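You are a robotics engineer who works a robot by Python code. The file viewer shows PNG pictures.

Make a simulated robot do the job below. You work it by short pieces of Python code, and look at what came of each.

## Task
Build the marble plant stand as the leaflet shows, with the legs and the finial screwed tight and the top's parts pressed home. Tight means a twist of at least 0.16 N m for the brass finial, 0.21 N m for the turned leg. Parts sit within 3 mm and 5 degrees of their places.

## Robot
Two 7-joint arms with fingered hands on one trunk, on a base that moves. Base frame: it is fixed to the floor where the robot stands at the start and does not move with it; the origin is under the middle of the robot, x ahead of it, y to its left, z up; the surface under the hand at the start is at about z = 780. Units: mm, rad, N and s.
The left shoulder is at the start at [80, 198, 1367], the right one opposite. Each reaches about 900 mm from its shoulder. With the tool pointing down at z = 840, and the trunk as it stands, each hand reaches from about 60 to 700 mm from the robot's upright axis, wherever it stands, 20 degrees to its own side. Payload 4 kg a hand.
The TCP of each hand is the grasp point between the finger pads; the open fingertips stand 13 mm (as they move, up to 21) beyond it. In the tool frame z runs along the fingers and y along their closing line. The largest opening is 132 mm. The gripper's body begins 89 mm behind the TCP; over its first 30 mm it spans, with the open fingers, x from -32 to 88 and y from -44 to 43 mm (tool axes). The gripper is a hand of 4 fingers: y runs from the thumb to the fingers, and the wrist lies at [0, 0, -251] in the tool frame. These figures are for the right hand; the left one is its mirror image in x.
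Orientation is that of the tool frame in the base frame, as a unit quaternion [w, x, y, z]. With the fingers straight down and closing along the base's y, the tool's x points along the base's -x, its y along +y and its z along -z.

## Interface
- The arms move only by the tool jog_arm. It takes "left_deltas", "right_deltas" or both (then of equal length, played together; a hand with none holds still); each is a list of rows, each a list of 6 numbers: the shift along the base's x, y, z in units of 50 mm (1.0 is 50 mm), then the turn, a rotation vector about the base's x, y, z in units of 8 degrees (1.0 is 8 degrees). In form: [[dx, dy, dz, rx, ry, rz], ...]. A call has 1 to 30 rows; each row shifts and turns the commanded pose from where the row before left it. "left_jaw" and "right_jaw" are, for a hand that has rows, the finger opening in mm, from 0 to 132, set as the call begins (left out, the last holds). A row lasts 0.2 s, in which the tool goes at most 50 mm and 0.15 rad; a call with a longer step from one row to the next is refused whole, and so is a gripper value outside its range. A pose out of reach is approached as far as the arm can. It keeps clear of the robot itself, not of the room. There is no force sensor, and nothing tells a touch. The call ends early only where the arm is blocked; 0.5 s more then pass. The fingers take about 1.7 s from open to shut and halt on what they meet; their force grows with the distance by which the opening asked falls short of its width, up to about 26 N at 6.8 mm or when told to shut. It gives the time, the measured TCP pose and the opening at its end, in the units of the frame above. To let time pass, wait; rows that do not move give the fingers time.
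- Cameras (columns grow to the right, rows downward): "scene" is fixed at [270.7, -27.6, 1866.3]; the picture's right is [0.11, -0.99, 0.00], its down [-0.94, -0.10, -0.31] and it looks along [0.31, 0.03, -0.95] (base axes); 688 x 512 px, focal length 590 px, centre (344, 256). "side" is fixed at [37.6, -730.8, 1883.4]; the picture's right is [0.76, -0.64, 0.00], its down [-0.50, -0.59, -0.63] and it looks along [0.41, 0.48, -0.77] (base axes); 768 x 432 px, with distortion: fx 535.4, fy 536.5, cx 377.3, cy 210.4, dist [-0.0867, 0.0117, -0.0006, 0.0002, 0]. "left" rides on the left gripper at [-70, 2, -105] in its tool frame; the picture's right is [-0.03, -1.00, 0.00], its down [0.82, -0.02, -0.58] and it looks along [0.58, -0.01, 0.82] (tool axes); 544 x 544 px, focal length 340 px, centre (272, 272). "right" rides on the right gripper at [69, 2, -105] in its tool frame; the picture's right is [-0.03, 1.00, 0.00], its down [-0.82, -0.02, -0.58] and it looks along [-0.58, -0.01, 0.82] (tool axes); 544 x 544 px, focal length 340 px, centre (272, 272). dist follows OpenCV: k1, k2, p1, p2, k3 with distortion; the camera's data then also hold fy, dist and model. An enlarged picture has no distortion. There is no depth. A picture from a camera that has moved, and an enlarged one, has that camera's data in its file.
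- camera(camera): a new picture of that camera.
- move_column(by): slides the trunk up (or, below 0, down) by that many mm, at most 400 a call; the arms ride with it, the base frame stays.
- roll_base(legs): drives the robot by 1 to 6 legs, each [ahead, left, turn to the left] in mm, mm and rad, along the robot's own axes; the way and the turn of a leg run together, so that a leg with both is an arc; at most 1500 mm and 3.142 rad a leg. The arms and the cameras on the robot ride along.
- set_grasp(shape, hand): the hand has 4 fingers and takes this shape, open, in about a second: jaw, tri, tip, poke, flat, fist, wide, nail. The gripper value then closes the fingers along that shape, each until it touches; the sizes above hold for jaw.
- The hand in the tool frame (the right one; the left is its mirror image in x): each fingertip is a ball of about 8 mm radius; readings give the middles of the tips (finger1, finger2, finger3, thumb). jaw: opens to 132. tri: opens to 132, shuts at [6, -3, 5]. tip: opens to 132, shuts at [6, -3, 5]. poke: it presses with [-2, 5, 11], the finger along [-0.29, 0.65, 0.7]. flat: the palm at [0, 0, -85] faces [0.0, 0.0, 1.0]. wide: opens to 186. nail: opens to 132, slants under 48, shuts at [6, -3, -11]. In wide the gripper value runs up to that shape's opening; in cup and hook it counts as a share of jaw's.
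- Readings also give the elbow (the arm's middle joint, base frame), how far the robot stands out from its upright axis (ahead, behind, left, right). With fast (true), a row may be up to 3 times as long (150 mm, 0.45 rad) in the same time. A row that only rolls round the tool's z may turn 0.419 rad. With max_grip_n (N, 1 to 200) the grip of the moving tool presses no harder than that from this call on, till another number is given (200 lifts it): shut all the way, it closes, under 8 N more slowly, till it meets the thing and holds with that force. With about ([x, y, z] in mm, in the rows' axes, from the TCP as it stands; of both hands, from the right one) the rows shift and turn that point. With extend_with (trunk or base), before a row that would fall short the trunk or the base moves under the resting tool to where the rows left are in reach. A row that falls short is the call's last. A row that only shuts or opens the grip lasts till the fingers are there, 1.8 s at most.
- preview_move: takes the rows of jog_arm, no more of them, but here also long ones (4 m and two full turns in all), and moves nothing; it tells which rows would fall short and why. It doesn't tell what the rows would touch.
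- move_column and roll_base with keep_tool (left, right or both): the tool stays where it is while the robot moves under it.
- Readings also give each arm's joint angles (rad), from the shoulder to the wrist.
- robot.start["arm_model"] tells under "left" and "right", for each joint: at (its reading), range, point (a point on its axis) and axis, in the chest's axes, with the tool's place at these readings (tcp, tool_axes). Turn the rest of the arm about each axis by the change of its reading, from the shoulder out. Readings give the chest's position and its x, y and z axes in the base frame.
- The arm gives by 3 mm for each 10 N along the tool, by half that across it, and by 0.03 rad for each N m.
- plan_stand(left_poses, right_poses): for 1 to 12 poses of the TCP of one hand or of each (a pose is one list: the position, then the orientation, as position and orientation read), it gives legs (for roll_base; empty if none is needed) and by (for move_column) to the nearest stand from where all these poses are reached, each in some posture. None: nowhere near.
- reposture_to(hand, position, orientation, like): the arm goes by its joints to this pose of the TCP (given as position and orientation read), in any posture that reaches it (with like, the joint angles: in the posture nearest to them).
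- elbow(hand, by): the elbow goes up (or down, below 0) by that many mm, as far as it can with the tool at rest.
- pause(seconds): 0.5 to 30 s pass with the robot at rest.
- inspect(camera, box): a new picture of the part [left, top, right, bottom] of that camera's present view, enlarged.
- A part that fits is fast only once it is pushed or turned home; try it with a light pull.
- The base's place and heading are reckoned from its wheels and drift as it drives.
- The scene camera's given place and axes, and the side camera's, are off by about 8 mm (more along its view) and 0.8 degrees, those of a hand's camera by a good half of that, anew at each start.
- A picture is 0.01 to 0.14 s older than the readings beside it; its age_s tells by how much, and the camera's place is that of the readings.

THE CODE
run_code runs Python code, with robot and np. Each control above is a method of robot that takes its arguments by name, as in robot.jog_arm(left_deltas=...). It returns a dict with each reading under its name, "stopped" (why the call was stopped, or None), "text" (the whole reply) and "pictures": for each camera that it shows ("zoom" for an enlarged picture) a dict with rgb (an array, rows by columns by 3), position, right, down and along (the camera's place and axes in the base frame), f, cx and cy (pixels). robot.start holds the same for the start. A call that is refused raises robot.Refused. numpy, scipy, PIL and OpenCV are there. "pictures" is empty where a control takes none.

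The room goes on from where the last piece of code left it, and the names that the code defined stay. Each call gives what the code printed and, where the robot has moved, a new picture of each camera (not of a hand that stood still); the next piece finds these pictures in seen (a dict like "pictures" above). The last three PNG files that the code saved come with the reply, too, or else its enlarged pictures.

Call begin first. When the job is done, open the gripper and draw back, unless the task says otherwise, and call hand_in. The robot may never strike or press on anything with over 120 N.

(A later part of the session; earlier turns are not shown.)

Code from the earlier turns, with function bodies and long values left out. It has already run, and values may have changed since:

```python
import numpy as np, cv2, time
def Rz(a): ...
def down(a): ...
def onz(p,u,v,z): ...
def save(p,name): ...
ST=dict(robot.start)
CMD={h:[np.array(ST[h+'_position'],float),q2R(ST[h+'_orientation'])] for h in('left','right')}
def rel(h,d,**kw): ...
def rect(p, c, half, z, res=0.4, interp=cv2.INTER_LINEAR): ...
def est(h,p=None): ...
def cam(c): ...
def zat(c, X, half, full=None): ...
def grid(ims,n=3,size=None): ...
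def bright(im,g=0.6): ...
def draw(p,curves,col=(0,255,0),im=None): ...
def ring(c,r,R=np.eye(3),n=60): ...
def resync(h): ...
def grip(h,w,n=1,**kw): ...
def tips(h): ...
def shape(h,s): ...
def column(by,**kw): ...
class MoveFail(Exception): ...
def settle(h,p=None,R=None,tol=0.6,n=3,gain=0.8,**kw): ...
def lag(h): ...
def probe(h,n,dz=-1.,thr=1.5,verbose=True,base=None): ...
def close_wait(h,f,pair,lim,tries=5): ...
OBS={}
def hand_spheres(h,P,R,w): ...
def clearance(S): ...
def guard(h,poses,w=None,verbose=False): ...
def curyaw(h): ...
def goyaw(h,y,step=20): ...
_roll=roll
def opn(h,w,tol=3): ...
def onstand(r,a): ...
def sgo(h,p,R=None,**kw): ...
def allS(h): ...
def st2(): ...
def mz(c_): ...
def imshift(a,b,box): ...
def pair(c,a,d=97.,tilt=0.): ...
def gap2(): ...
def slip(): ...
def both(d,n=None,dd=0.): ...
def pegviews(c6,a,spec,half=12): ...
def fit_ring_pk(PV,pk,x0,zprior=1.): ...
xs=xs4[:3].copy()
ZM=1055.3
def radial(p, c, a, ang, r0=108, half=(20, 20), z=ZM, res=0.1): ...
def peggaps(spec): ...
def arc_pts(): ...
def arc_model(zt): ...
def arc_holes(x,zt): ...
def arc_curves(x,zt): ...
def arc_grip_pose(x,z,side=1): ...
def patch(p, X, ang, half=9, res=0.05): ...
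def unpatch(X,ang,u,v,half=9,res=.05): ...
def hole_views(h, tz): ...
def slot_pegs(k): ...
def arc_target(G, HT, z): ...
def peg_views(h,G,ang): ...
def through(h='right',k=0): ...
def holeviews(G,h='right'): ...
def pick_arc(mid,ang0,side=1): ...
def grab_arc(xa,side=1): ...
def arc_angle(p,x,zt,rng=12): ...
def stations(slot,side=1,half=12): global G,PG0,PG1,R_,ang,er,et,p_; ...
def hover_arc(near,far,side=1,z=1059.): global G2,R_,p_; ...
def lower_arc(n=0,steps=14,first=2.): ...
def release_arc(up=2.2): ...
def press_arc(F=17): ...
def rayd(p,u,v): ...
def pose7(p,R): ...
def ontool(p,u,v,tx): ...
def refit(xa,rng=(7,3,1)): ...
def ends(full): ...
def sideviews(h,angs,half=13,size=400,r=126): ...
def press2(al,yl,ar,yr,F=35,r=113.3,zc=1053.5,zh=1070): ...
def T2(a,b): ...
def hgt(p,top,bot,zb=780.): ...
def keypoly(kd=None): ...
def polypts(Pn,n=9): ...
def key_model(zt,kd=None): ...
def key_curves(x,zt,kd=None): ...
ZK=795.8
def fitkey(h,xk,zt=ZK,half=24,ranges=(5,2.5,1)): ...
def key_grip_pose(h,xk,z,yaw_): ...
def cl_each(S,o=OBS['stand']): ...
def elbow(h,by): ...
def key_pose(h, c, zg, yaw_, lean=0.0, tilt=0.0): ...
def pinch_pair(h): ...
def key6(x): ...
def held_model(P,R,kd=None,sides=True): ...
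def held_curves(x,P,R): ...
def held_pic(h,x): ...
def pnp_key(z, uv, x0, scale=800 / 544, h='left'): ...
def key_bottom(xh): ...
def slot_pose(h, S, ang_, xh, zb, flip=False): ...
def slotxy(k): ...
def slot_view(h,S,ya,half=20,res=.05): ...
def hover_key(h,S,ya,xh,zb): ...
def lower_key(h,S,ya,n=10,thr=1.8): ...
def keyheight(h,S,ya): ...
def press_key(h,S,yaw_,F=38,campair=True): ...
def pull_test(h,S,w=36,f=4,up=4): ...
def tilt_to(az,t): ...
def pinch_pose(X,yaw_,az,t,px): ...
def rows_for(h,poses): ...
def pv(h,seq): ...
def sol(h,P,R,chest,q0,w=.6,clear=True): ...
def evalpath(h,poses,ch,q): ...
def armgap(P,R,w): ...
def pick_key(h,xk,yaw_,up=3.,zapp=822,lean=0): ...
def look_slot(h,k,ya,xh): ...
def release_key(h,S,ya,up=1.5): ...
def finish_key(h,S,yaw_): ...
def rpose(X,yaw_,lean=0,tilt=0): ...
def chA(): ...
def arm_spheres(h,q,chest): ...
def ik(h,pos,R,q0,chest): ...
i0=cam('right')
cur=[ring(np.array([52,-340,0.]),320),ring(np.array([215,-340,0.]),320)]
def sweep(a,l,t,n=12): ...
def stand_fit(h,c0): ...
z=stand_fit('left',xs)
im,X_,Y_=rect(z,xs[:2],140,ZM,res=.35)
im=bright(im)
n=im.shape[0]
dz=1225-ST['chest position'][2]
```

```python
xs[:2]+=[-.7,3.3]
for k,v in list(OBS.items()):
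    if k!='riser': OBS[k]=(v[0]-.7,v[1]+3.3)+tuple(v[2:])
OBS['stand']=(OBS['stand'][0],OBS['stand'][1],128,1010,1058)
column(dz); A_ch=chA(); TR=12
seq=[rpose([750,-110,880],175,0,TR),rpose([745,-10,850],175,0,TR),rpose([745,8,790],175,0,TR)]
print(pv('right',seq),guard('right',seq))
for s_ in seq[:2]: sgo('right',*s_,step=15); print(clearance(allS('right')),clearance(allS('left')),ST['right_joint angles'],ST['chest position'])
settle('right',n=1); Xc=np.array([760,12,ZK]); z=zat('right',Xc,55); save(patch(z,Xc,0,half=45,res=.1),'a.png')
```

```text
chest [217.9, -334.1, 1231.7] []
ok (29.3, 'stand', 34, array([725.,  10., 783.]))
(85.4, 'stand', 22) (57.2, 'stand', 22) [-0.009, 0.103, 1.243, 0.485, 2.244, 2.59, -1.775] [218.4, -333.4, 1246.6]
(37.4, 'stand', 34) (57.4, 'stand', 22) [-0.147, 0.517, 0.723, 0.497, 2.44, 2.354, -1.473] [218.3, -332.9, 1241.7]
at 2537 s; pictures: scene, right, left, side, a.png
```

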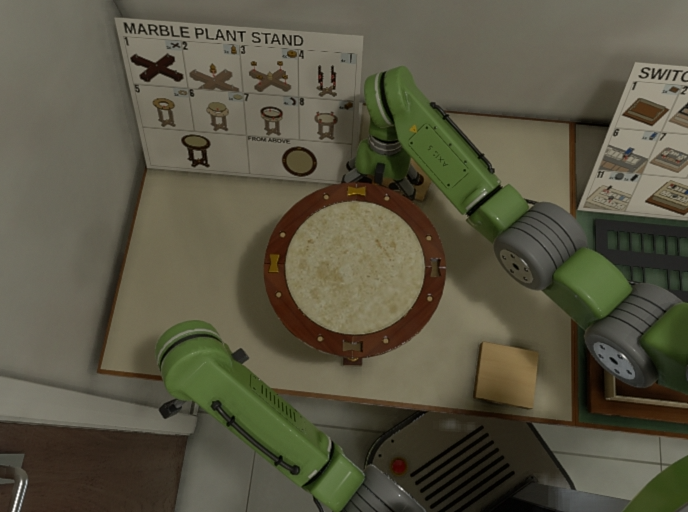

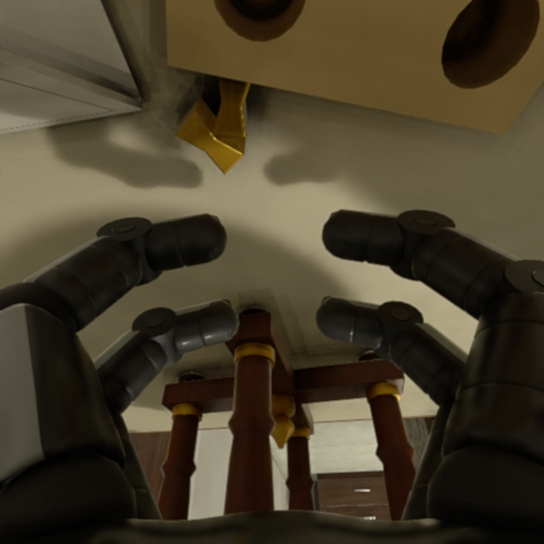

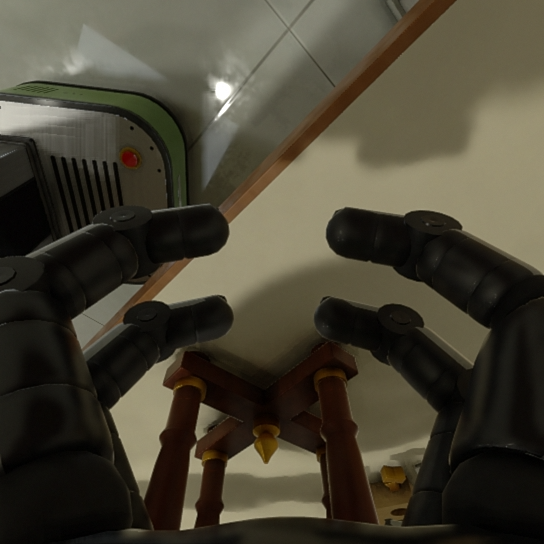

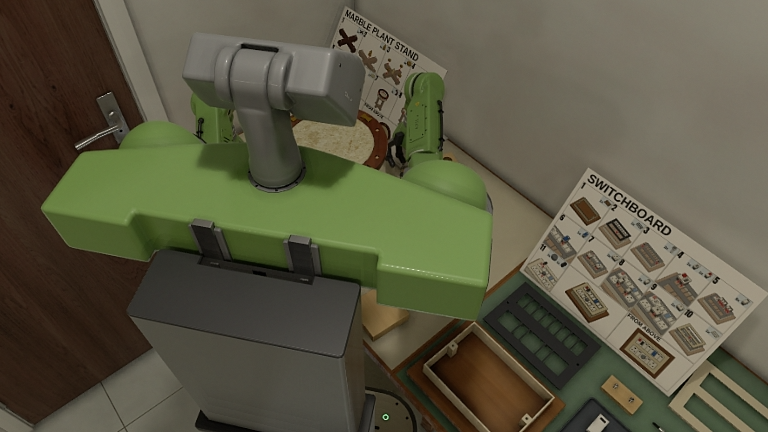

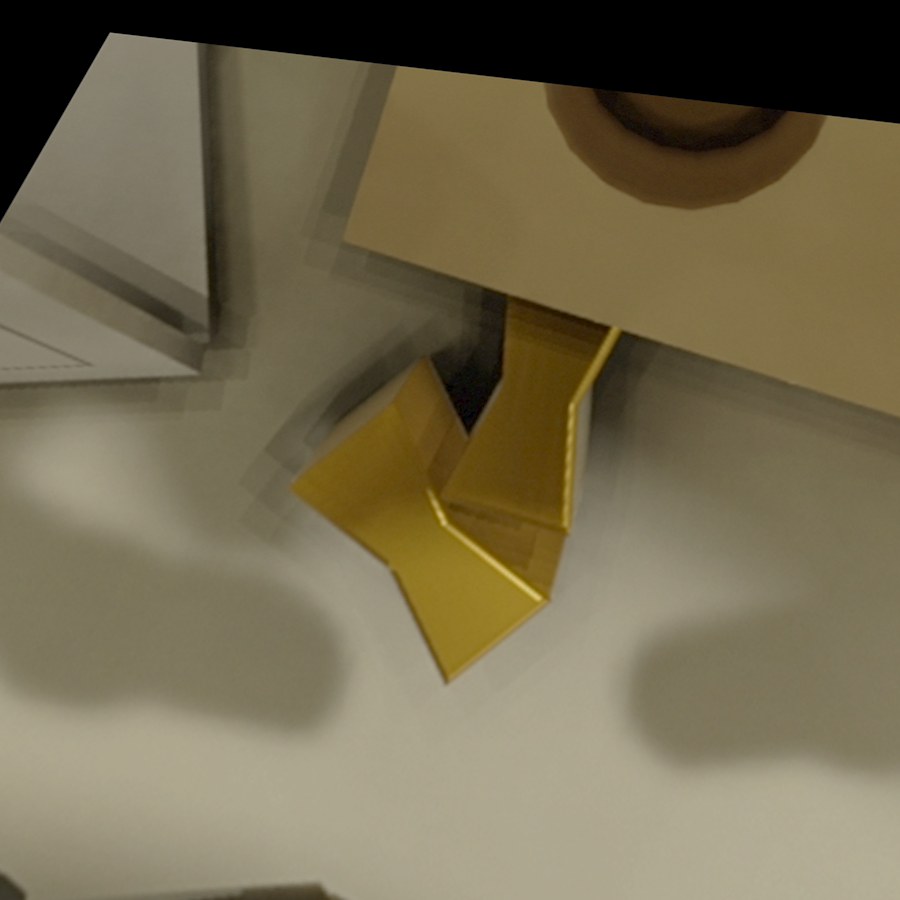

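```python
f_=cam('right')
LC=onz(f_,142,108,780); RC1=onz(f_,167,66,810); RC2=onz(f_,503,133,810); print('leaflet',LC,onz(f_,0,133,780),'rack',RC1,RC2)
for nm,(u,v),tx in (('PIP',(530,273),28),('PIP in',(495,268),28),('DIP',(426,220),27),('DIP in',(398,219),27),('tip',(322,238),18)): print(nm,ontool(f_,u,v,tx))
print(tips('right'))
def finger_spheres(P,R,w):
    o=[]
    for px in (18,-18):
        for sg in (1,-1):
            for t_,rad in (([px,sg*(w/2+8),-11],8.5),([px,sg*(w/2+17),-14],9.5),([px,sg*(w/2+26),-17],11),([px,sg*(w/2+36),-27],10.5),([px,sg*(w/2+44),-40],12.5)): o.append(np.r_[P+R@t_,rad])
    return np.array(o)
def env_gap(S):
    u=(RC2-RC1)/np.linalg.norm(RC2-RC1); n=np.array([u[1],-u[0],0]); n*=np.sign(-n[0]); d=S[:,:3]-RC1
    g1=np.sqrt(np.maximum(d@n,0)**2+np.maximum(-(d@u),0)**2+np.maximum(d[:,2],0)**2)-S[:,3]
    d=S[:,:3]-LC; g2=np.hypot(np.maximum(-(d@[.866,0,-.5]),0),np.maximum(-d[:,1],0))-S[:,3]
    return 'rack %.1f (%d) leaflet %.1f (%d)'%(g1.min(),g1.argmin(),g2.min(),g2.argmin())
for y_ in (180,185):
    for t_ in (8,10,12):
        P,R=rpose([744.6,9.3,789.5],y_,0,t_); print(y_,t_,env_gap(finger_spheres(P,R,22)),guard('right',[(P,R)])[:3])
```

```text
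leaflet [762.56  43.56 780.  ] [759.57 110.32 780.  ] rack [784.53  18.82 810.  ] [749.63 -94.01 810.  ]
PIP [ 28.    53.48 -46.28]
PIP in [ 28.    47.35 -44.16]
DIP [ 27.    42.01 -19.36]
DIP in [ 27.    34.65 -18.27]
tip [ 18.    14.72 -12.07]
[[ 18.6  23.1 -11.1]
 [-18.   21.7 -11.2]
 [-18.2 -23.1 -10.9]
 [ 17.8 -22.2 -10.9]]
180 8 rack 4.8 (4) leaflet 11.6 (7) (17.6, 'stand', 34)
180 10 rack 3.9 (4) leaflet 11.4 (7) (22.3, 'stand', 34)
180 12 rack 3.0 (4) leaflet 11.2 (7) (27.2, 'stand', 34)
185 8 rack 1.1 (4) leaflet 14.3 (7) (16.9, 'stand', 34)
185 10 rack 0.3 (4) leaflet 14.2 (7) (21.3, 'stand', 34)
185 12 rack -0.6 (4) leaflet 14.0 (7) (25.6, 'stand', 32)
at 2537 s; pictures: none, as the robot has not moved
```

```python
TR=11; opn('right',23); XP=np.array([744.4,9.0,789.5])
sgo('right',*rpose(XP+[0,0,35],180,0,TR),step=10); settle('right',*rpose(XP+[0,0,16],180,0,TR),step=6,n=2)
print(clearance(allS('right')),ST['right_joint angles'])
z=zat('right',Xc+[-10,0,0],45); im=patch(z,Xc,0,half=40,res=.1)
for sg in (1,-1): cv2.circle(im,(int(400-(XP[1]+sg*19.5-Xc[1])*10),int(400-(XP[0]-Xc[0])*10)),80,(0,255,0),1)
save(im,'a.png')
```

```text
open 20.7 [ 18.8  18.1 -18.2 -19.1] 0
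(25.3, 'stand', 34) [-0.178, 0.621, 0.511, 0.506, 2.525, 2.183, -1.436]
at 2542 s; pictures: scene, right, side, a.png
```

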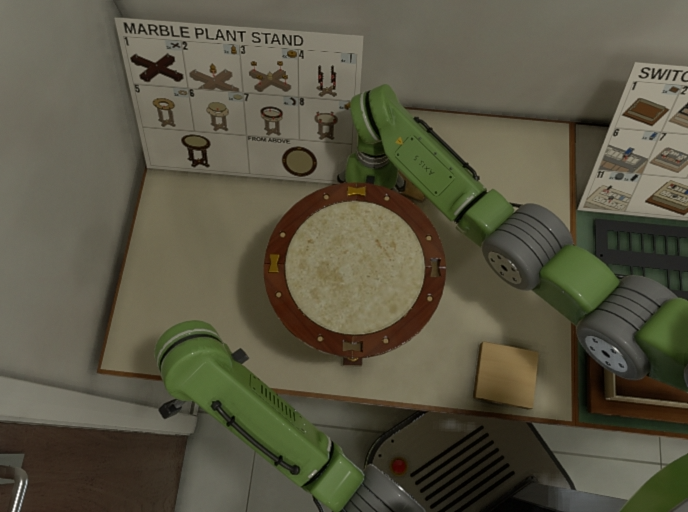

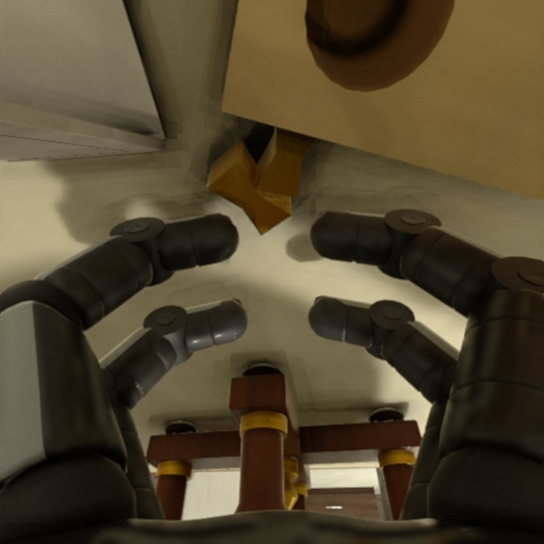

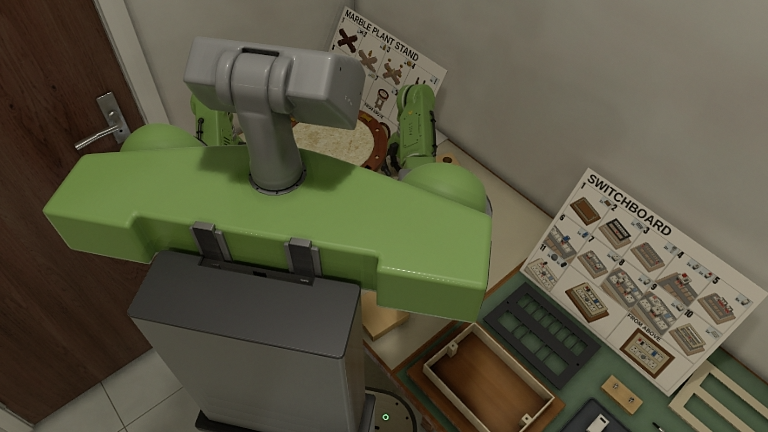

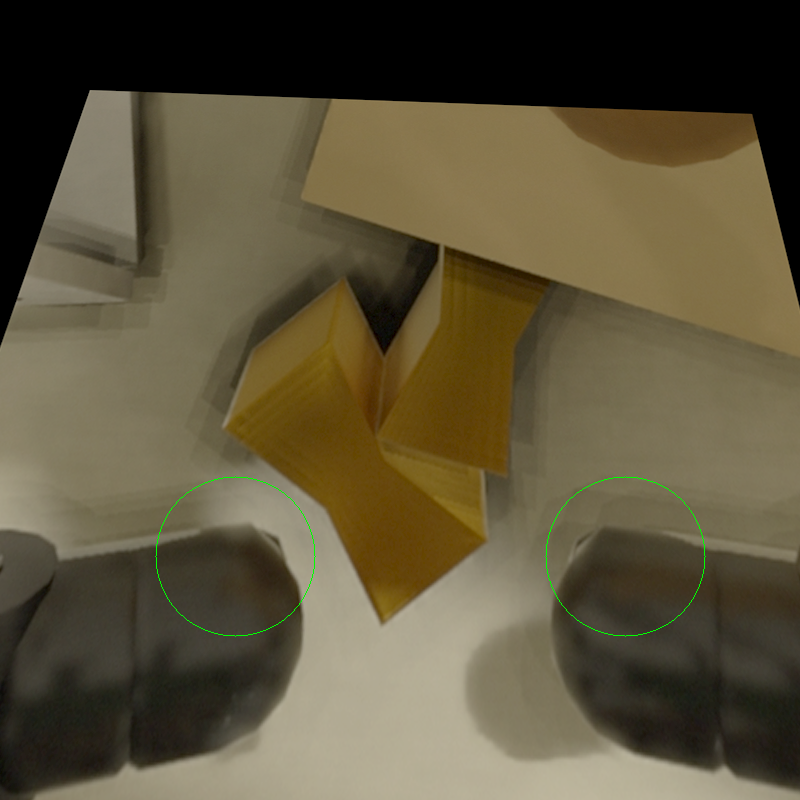

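```python
opn('right',27); XP=np.array([745.0,10.6,789.5])
P,R=rpose(XP+[0,0,4],180,0,TR); settle('right',P,R,step=4,n=2); print(lag('right'),tips('right').ravel())
b0=lag('right')[2]; L=probe('right',9,dz=-1,thr=1.6,base=b0); zc=CMD['right'][0][2]+L[-1]; ztip=zc-P[2]+XP[2]+4; print('tip z at contact',ztip,clearance(allS('right')))
settle('right',np.r_[P[:2],zc+1.5],R,step=2,n=2); ZT3=ztip+1.5
def pp(): return patch(zat('right',Xc+[-10,0,0],45),Xc+[-8,0,0],0,half=27,res=.1)
i0=pp(); close_wait('right',4,(0,3),34); i1=pp(); save(grid([i0,i1],2),'a.png'); print(lag('right'))
```

```text
open 25.8 [ 21.2  21.9 -21.  -21.1] 0
[-0.36 -0.28 -0.2  -0.01 -0.13 -0.15] [ 17.3  21.2 -10.7 -18.1  21.9  -9.5 -18.  -21.  -10.7  17.8 -21.1 -10.9]
probe cmd z 780.1 [ 0.5 -0.2  0.6  0.8  0.8  1.6]
tip z at contact 789.1438681514284 (23.6, 'stand', 34)
gap 25.4 5.0 [10.5, 6.5, -7.3, -14.9]
gap 18.5 1.8 [6.2, 5.0, -6.5, -12.3]
[-1.69 -0.3  -0.39 -0.13  0.2   0.21]
at 2553 s; pictures: scene, right, side, a.png
```

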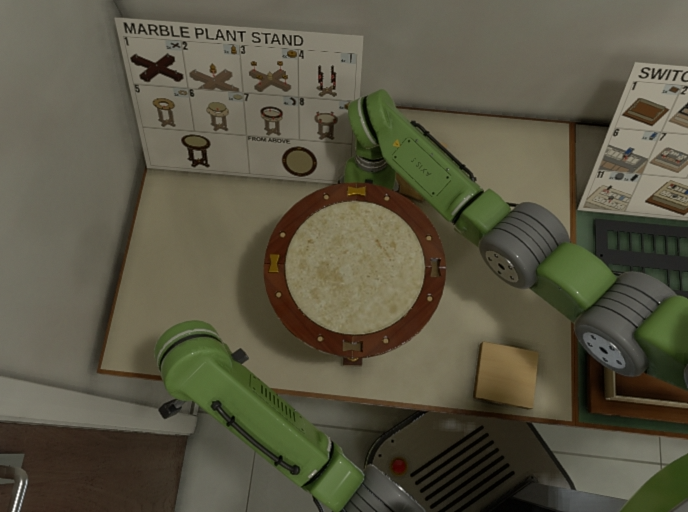

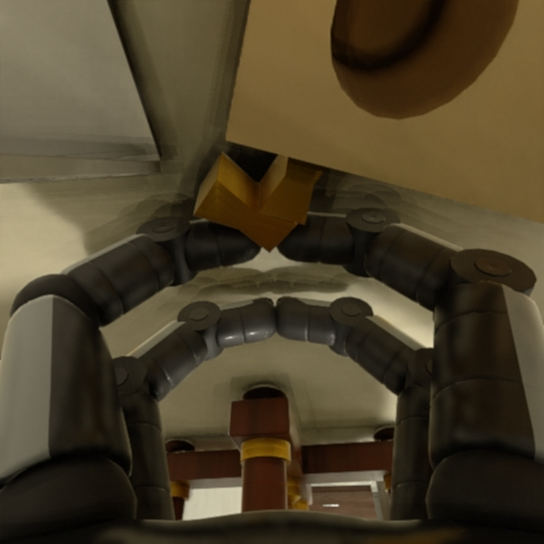

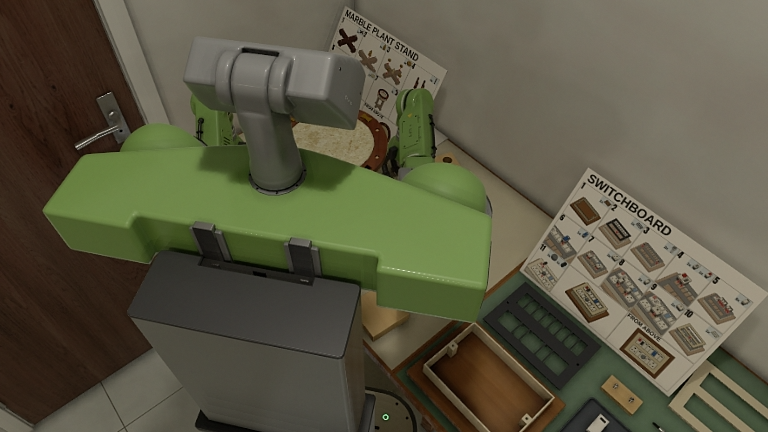

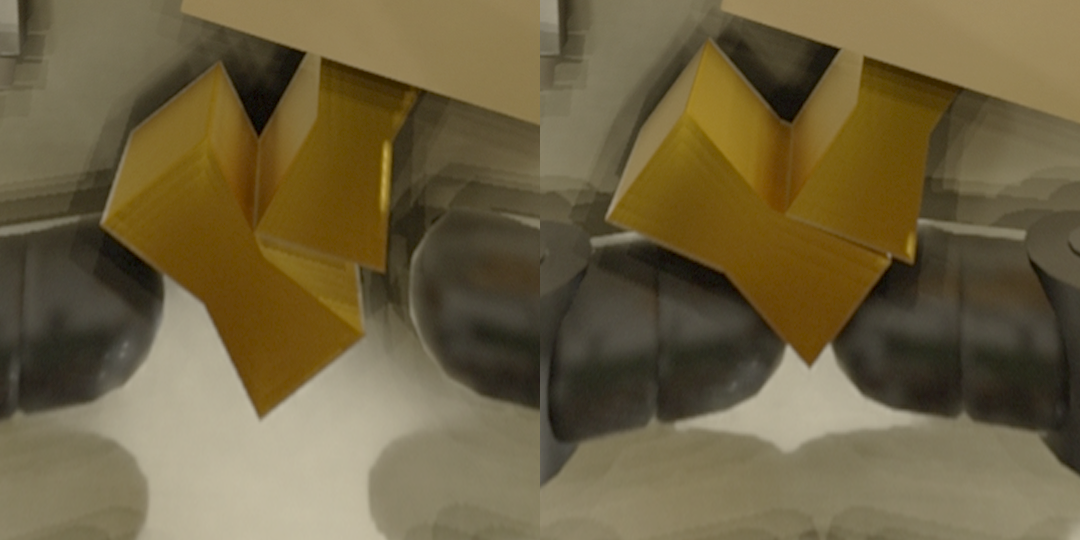

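```python
opn('right',22); rel('right',[-3,0,30],step=5)
z=zat('right',Xc+[-5,0,0],45); i0=patch(z,Xc,0,half=35,res=.1)
sgo('right',*rpose([735,-70,870],170,0,5),step=15); sgo('right',[735,-90,865],down(160),step=15)
print(clearance(hand_spheres('right',*est('right'),186)))
save(i0,'a.png')
```

```text
open 21.0 [ 19.2  18.7 -18.6 -19.2] 0
(57.1, 'stand', 22)
at 2559 s; pictures: scene, right, side, a.png
```

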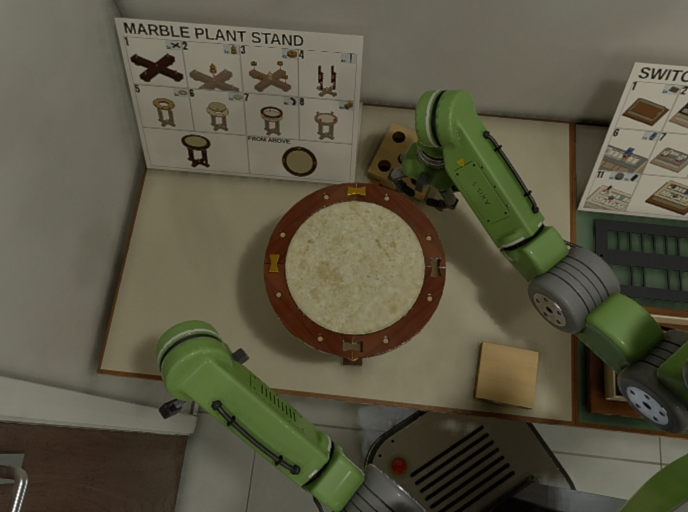

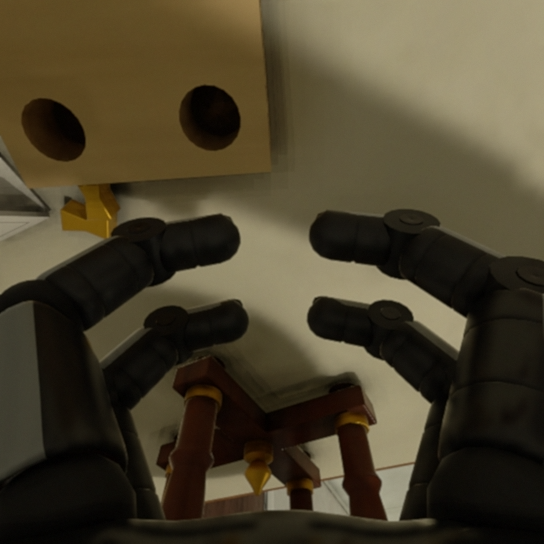

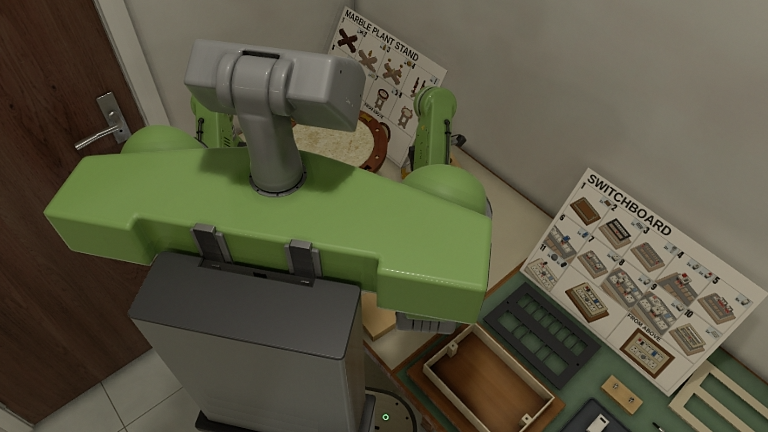

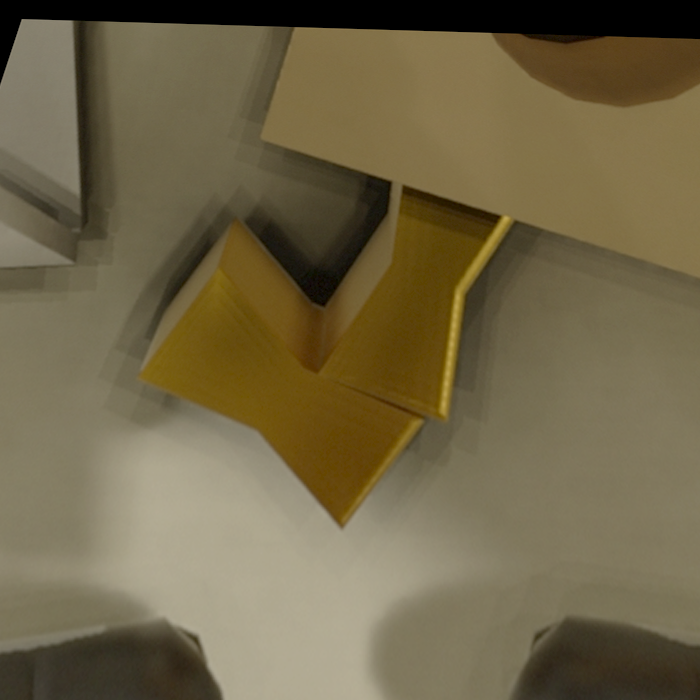

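```python
shape('right','wide'); print(ST['right_width'],tips('right'))
f1=cam('right'); grip('right',150,n=4); print(ST['right_width'],tips('right')); f2=cam('right')
save(grid([bright(f1['rgb']),bright(f2['rgb']),bright(zat('left',[735,-90,900],130)['rgb'])],3),'a.png')
```

```text
182.7 [[  17.3  101.   -12.2]
 [ -17.9  101.3  -11.9]
 [ -17.9 -100.4  -12.8]
 [  18.4  -99.3  -13.9]]
149.9 [[ 18.2  82.2   0.3]
 [-18.   82.2   0.2]
 [-18.1 -83.4  -0.1]
 [ 18.5 -82.6  -0.1]]
at 2562 s; pictures: scene, right, side, a.png
```

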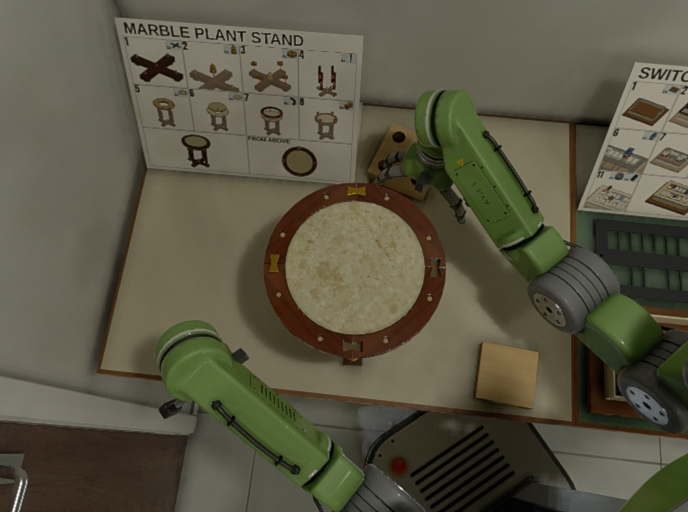

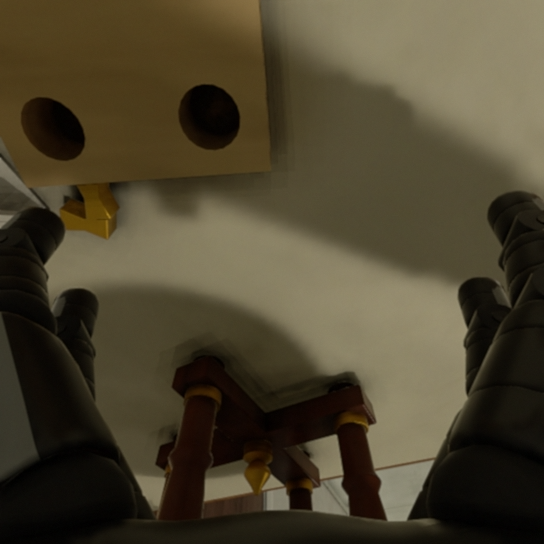

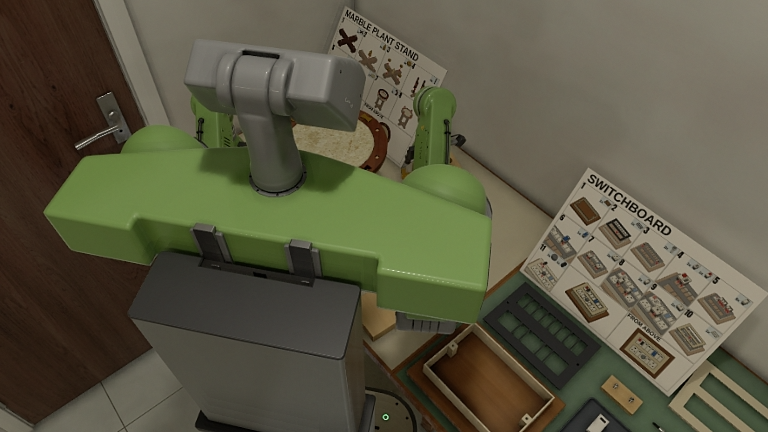

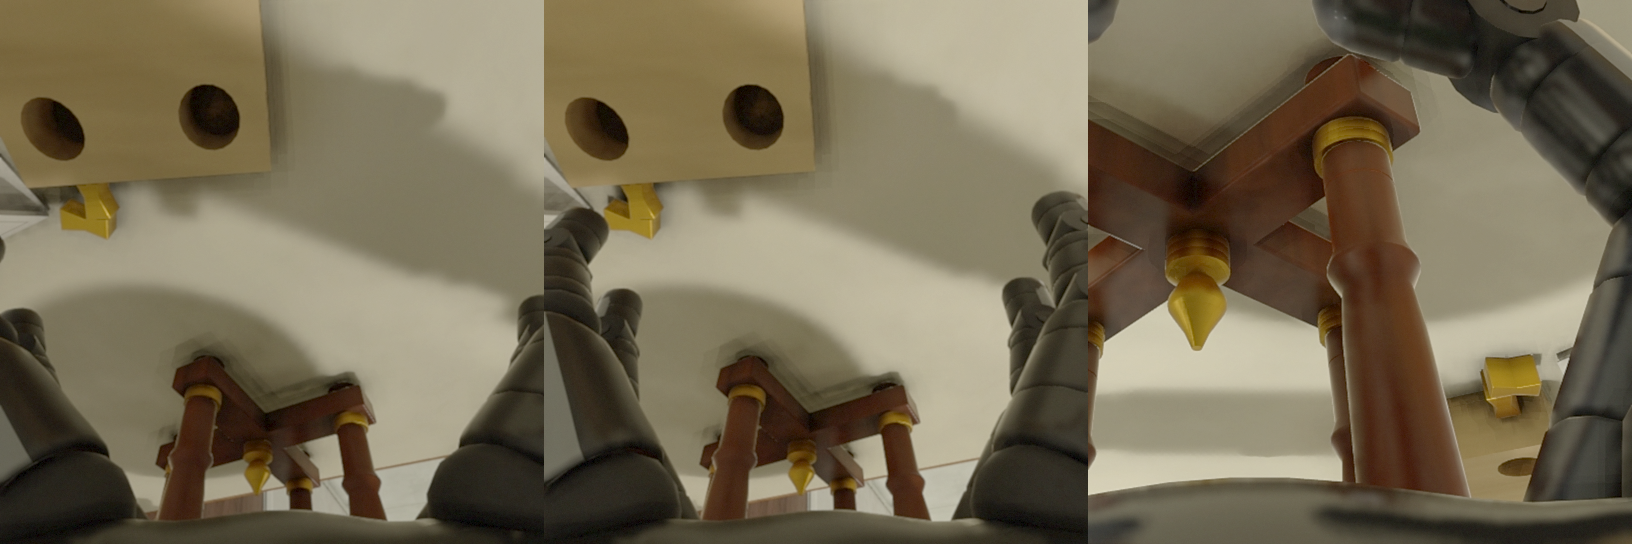

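```python
def apose(X,yaw_=160,tilt=12,t=(18.3,-82.6,0)):
    R=tilt_to(yaw_+180,tilt)@down(yaw_); return np.array(X,float)-R@np.array(t),R
def wide_spheres(P,R): return np.array([np.r_[P+R@[px,sg*y,z_],rad] for px in (18,-18) for sg in (-1,1) for y,z_,rad in ((82.6,0,8.5),(81,-22,11),(70,-52,13))])
XA=np.array([765.6,32.6,801.]); dA=Rz(215)@[1,0,0]
for X in (XA+[0,0,20],XA,XA+15*dA,XA+30*dA):
    P,R=apose(X); print(X.round(),env_gap(wide_spheres(P,R)),guard('right',[(P,R)],w=150)[:3])
sgo('right',*apose(XA+[-8,-12,45]),step=12); settle('right',*apose(XA+[0,0,12]),step=6,n=2); print(clearance(allS('right')),tips('right')[3])
def pa(half=30): 
    z=zat('right',[760,22,ZK],45); im=patch(z,np.array([755,20,ZK]),0,half=half,res=.1); A=z['P']+z['R']@tips('right')[3]; print('tip',A.round(1))
    cv2.circle(im,(int(half*10-(A[1]-20)*10),int(half*10-(A[0]-755)*10)),80,(0,255,0),1); return im
save(pa(35),'a.png')
```

```text
[766.  33. 821.] rack 17.7 (0) leaflet 12.6 (0) (56.6, 'stand', 34)
[766.  33. 801.] rack 11.7 (1) leaflet 5.1 (0) (56.7, 'stand', 35)
[753.  24. 801.] rack 18.9 (1) leaflet 18.5 (0) (53.3, 'stand', 35)
[741.  15. 801.] rack 27.5 (1) leaflet 32.2 (0) (50.8, 'stand', 35)
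(56.9, 'stand', 35) [ 18.5 -82.6  -0.1]
tip [765.7  32.1 813.1]
at 2565 s; pictures: scene, right, side, a.png
```

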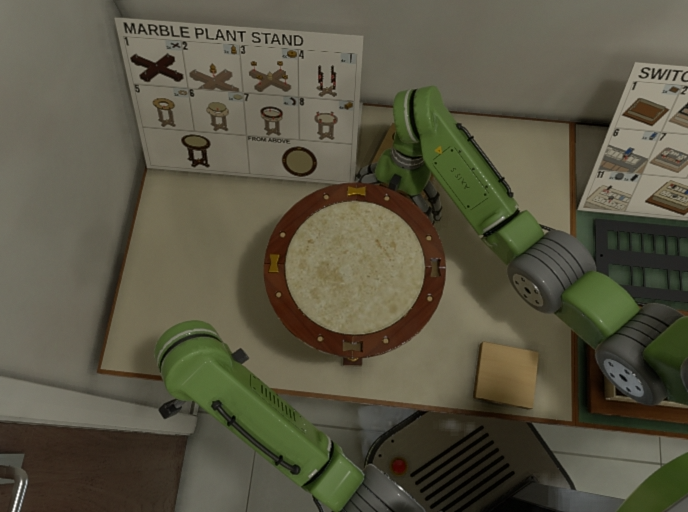

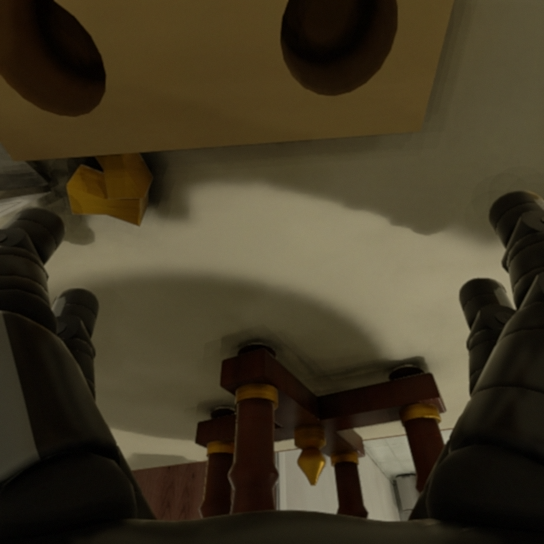

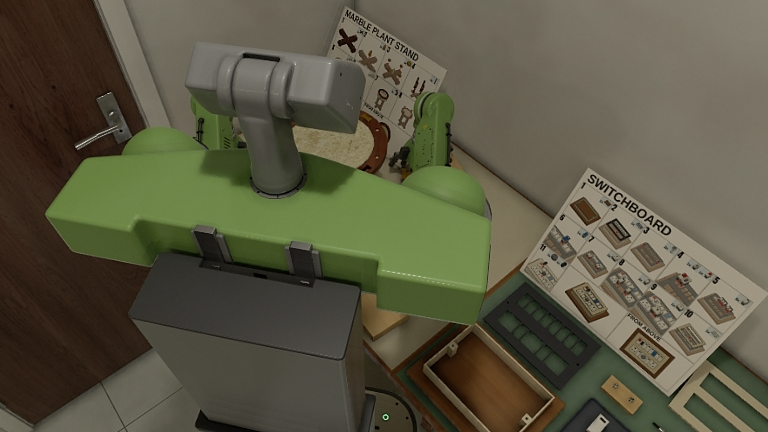

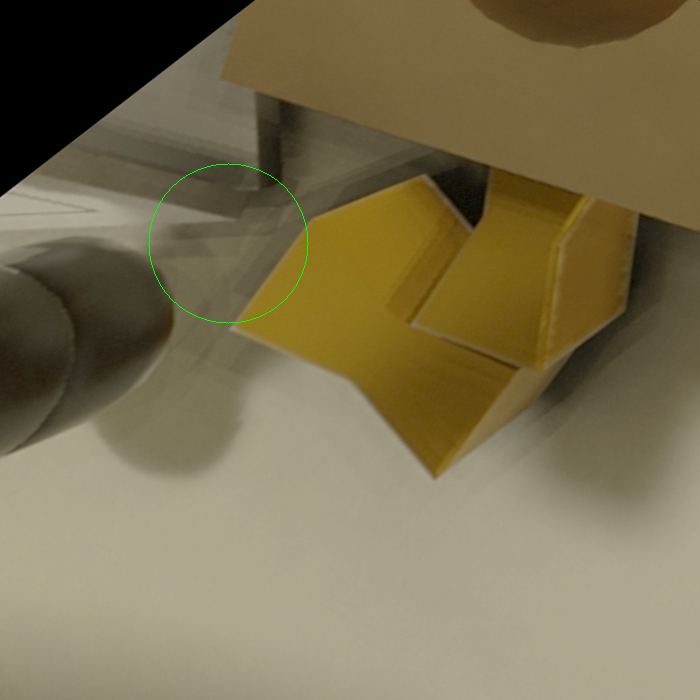

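```python
settle('right',*apose(XA+[.3,.6,4]),step=4,n=2); b0=lag('right')[2]; L=probe('right',5,dz=-1,thr=1.0,base=b0)
if L[-1]-b0>1.0: rel('right',[0,0,L[-1]-b0-.5])
ims=[pa(27)]
for i in range(5):
    rel('right',5*dA,step=2.5); print(lag('right')[:3]); ims.append(pa(27))
save(grid(ims,3),'a.png')
```

```text
probe cmd z 803.8 [-1.  -0.5 -0.6  0.2 -0.5]
tip [765.1  34.8 798.6]
[-1.49  0.05 -0.57]
tip [758.9  29.8 799. ]
[-0.12  0.19 -0.4 ]
tip [757.6  28.2 800. ]
[-0.78  0.48 -0.93]
tip [752.9  25.6 799.3]
[-0.66  0.55 -0.62]
tip [749.   22.8 799.6]
[-1.21  0.12 -0.97]
tip [744.4  19.4 799.4]
at 2574 s; pictures: scene, right, side, a.png
```

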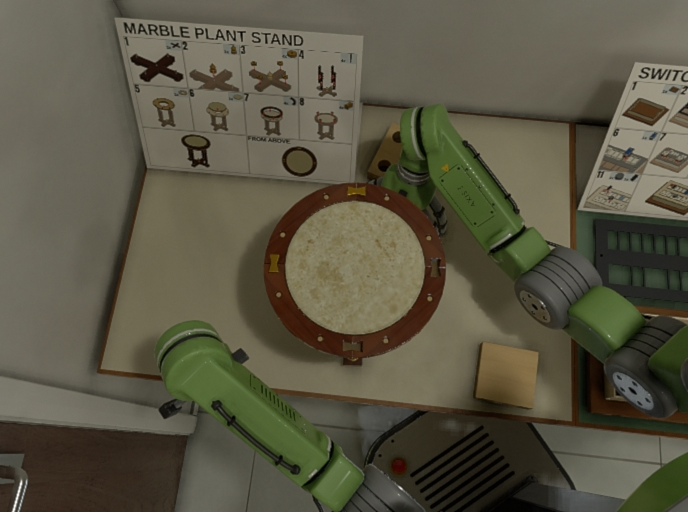

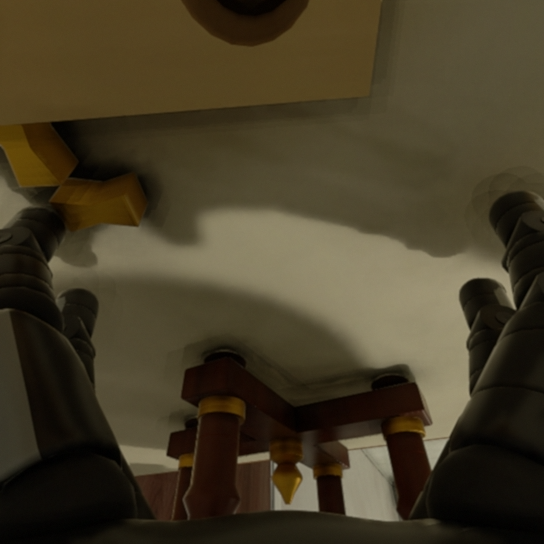

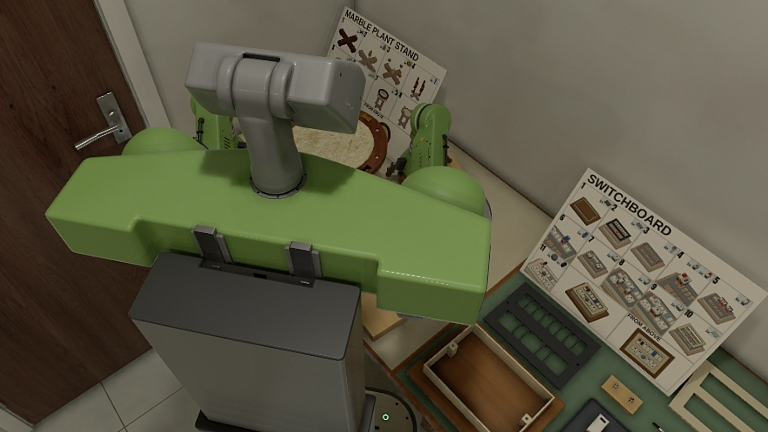

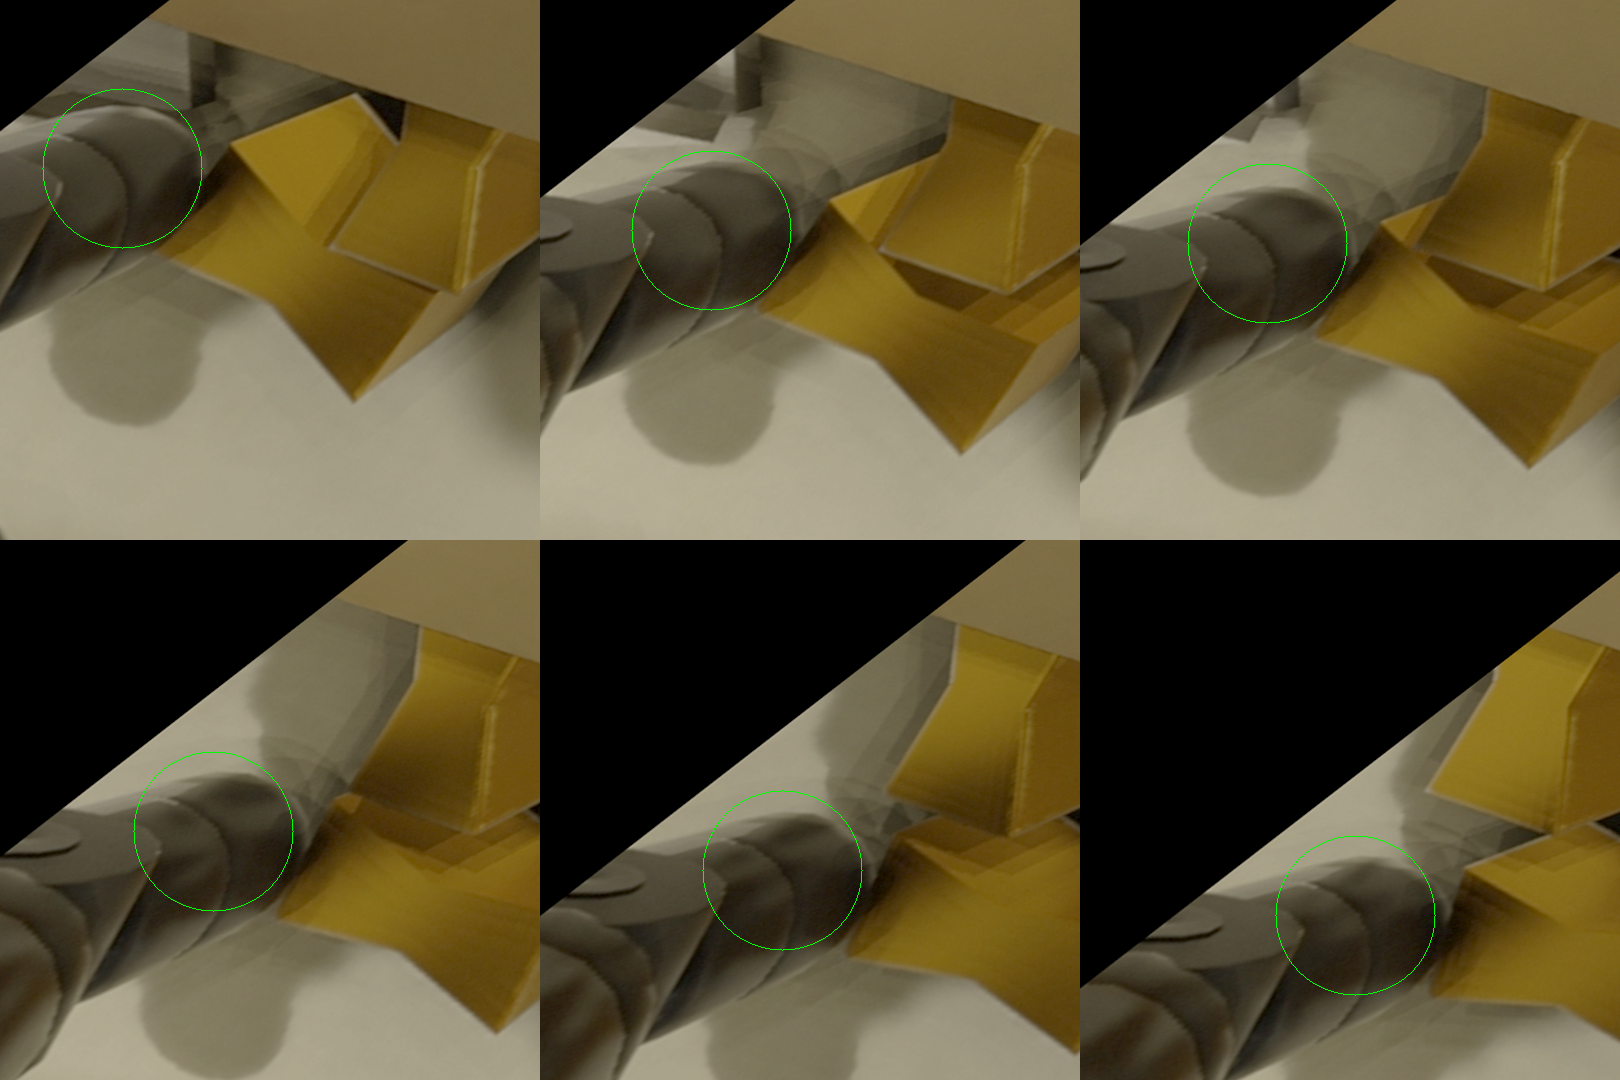

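```python
rel('right',12*(Rz(240)@[1,0,0]),step=2.5); rel('right',3*(Rz(60)@[1,0,0])+[0,0,2]); rel('right',[0,0,45],step=10)
sgo('right',[725,-70,865],down(165),step=15); shape('right','nail'); grip('right',40,n=4,max_grip_n=200)
sgo('right',*rpose([735,-8,830],170,0,11),step=12); settle('right',n=1); print(clearance(allS('right')))
Xc=np.array([750,0,ZK]); z=zat('right',Xc,55); save(patch(z,Xc,0,half=40,res=.1),'a.png')
```

```text
(29.7, 'stand', 34)
at 2584 s; pictures: scene, right, side, a.png
```

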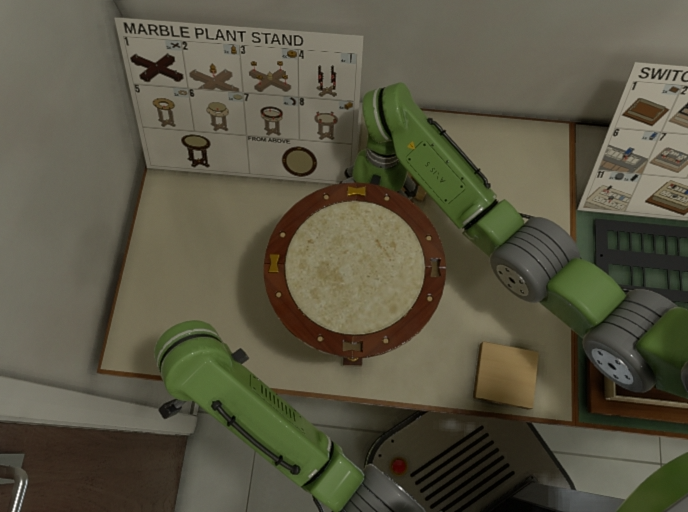

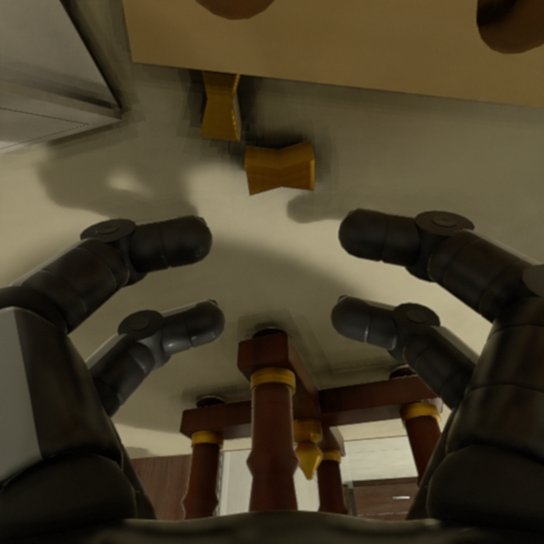

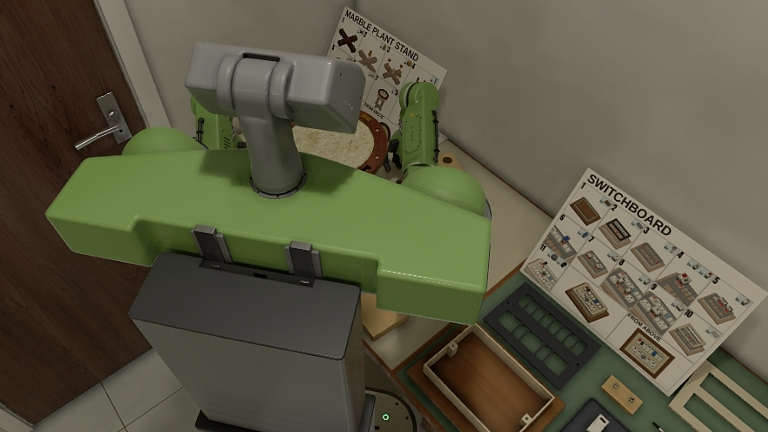

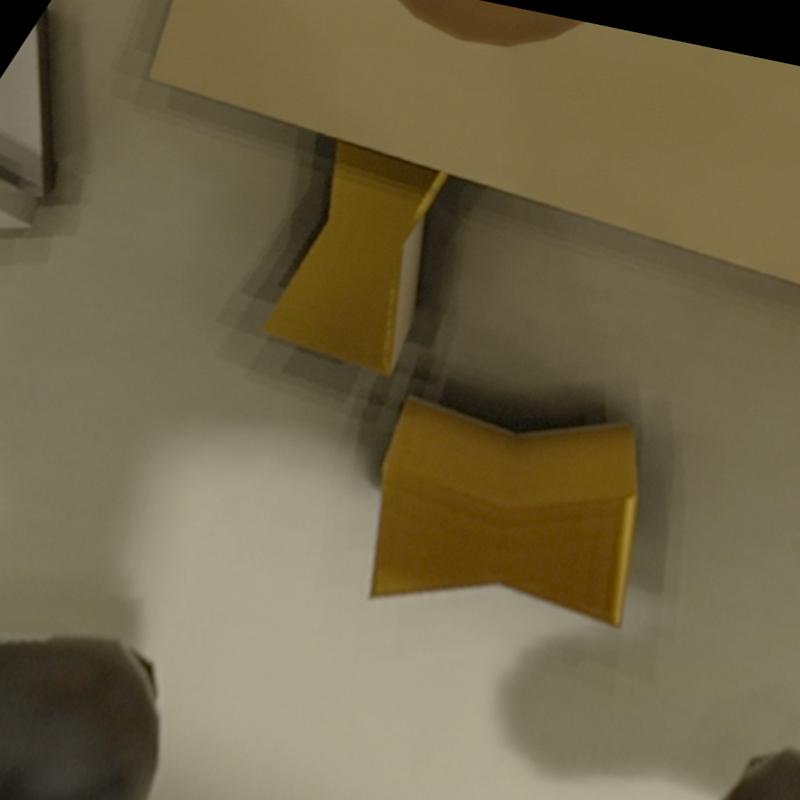

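```python
def lift_key(X,yaw_,w,lim,up=1.5,f=5):
    opn('right',w); P,R=rpose(np.r_[X,789.5],yaw_,0,TR); print(env_gap(finger_spheres(P,R,w)),guard('right',[(P,R)])[:3])
    sgo('right',*rpose(np.r_[X,815],yaw_,0,TR),step=8); P,R=rpose(np.r_[X,793.5],yaw_,0,TR); settle('right',P,R,step=5,n=2)
    b0=lag('right')[2]; L=probe('right',9,dz=-1,thr=1.6,base=b0); zc=CMD['right'][0][2]+L[-1]; ztip=zc-P[2]+793.5; print('tip z at contact',ztip,clearance(allS('right')))
    if ztip>791.5: rel('right',[0,0,15]); raise MoveFail()
    settle('right',np.r_[P[:2],zc+up],R,step=2,n=2); i0=bright(cam('right')['rgb'])
    close_wait('right',f,(0,3),lim); i1=bright(cam('right')['rgb']); return ztip+up,i0,i1
def set_key(X,zt,yaw_,w):
    sgo('right',*rpose(np.r_[X,zt+25],yaw_,0,TR),step=15); P,R=rpose(np.r_[X,zt+3],yaw_,0,TR); settle('right',P,R,step=5,n=2)
    b0=lag('right')[2]; L=probe('right',7,dz=-1,thr=1.3,base=b0); print('tip z at set',CMD['right'][0][2]+L[-1]-P[2]+zt+3)
    rel('right',[0,0,max(0,L[-1]-b0)]); opn('right',w); rel('right',[0,0,30],step=6)
zt,i0,i1=lift_key([735.3,-10.3],173.2,37,45)
rel('right',[0,0,12],step=4); i2=bright(cam('right')['rgb']); print(tips('right')[[0,3],1])
save(grid([i0,i1,i2],3),'a.png')
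```

```text
open 35.2 [ 25.6  25.8 -26.5 -25.9] 0
rack 10.6 (4) leaflet 16.6 (7) (30.8, 'stand', 34)
probe cmd z 779.1 [0.6 0.3 0.7 0.7 1.4 1.5 2.6]
tip z at contact 789.091430444073 (29.6, 'stand', 34)
gap 39.4 10.6 [19.4, 6.1, -6.2, -20.0]
gap 39.4 10.6 [19.4, 6.1, -6.2, -20.0]
[ 19.4 -20. ]
at 2598 s; pictures: scene, right, side, a.png
```

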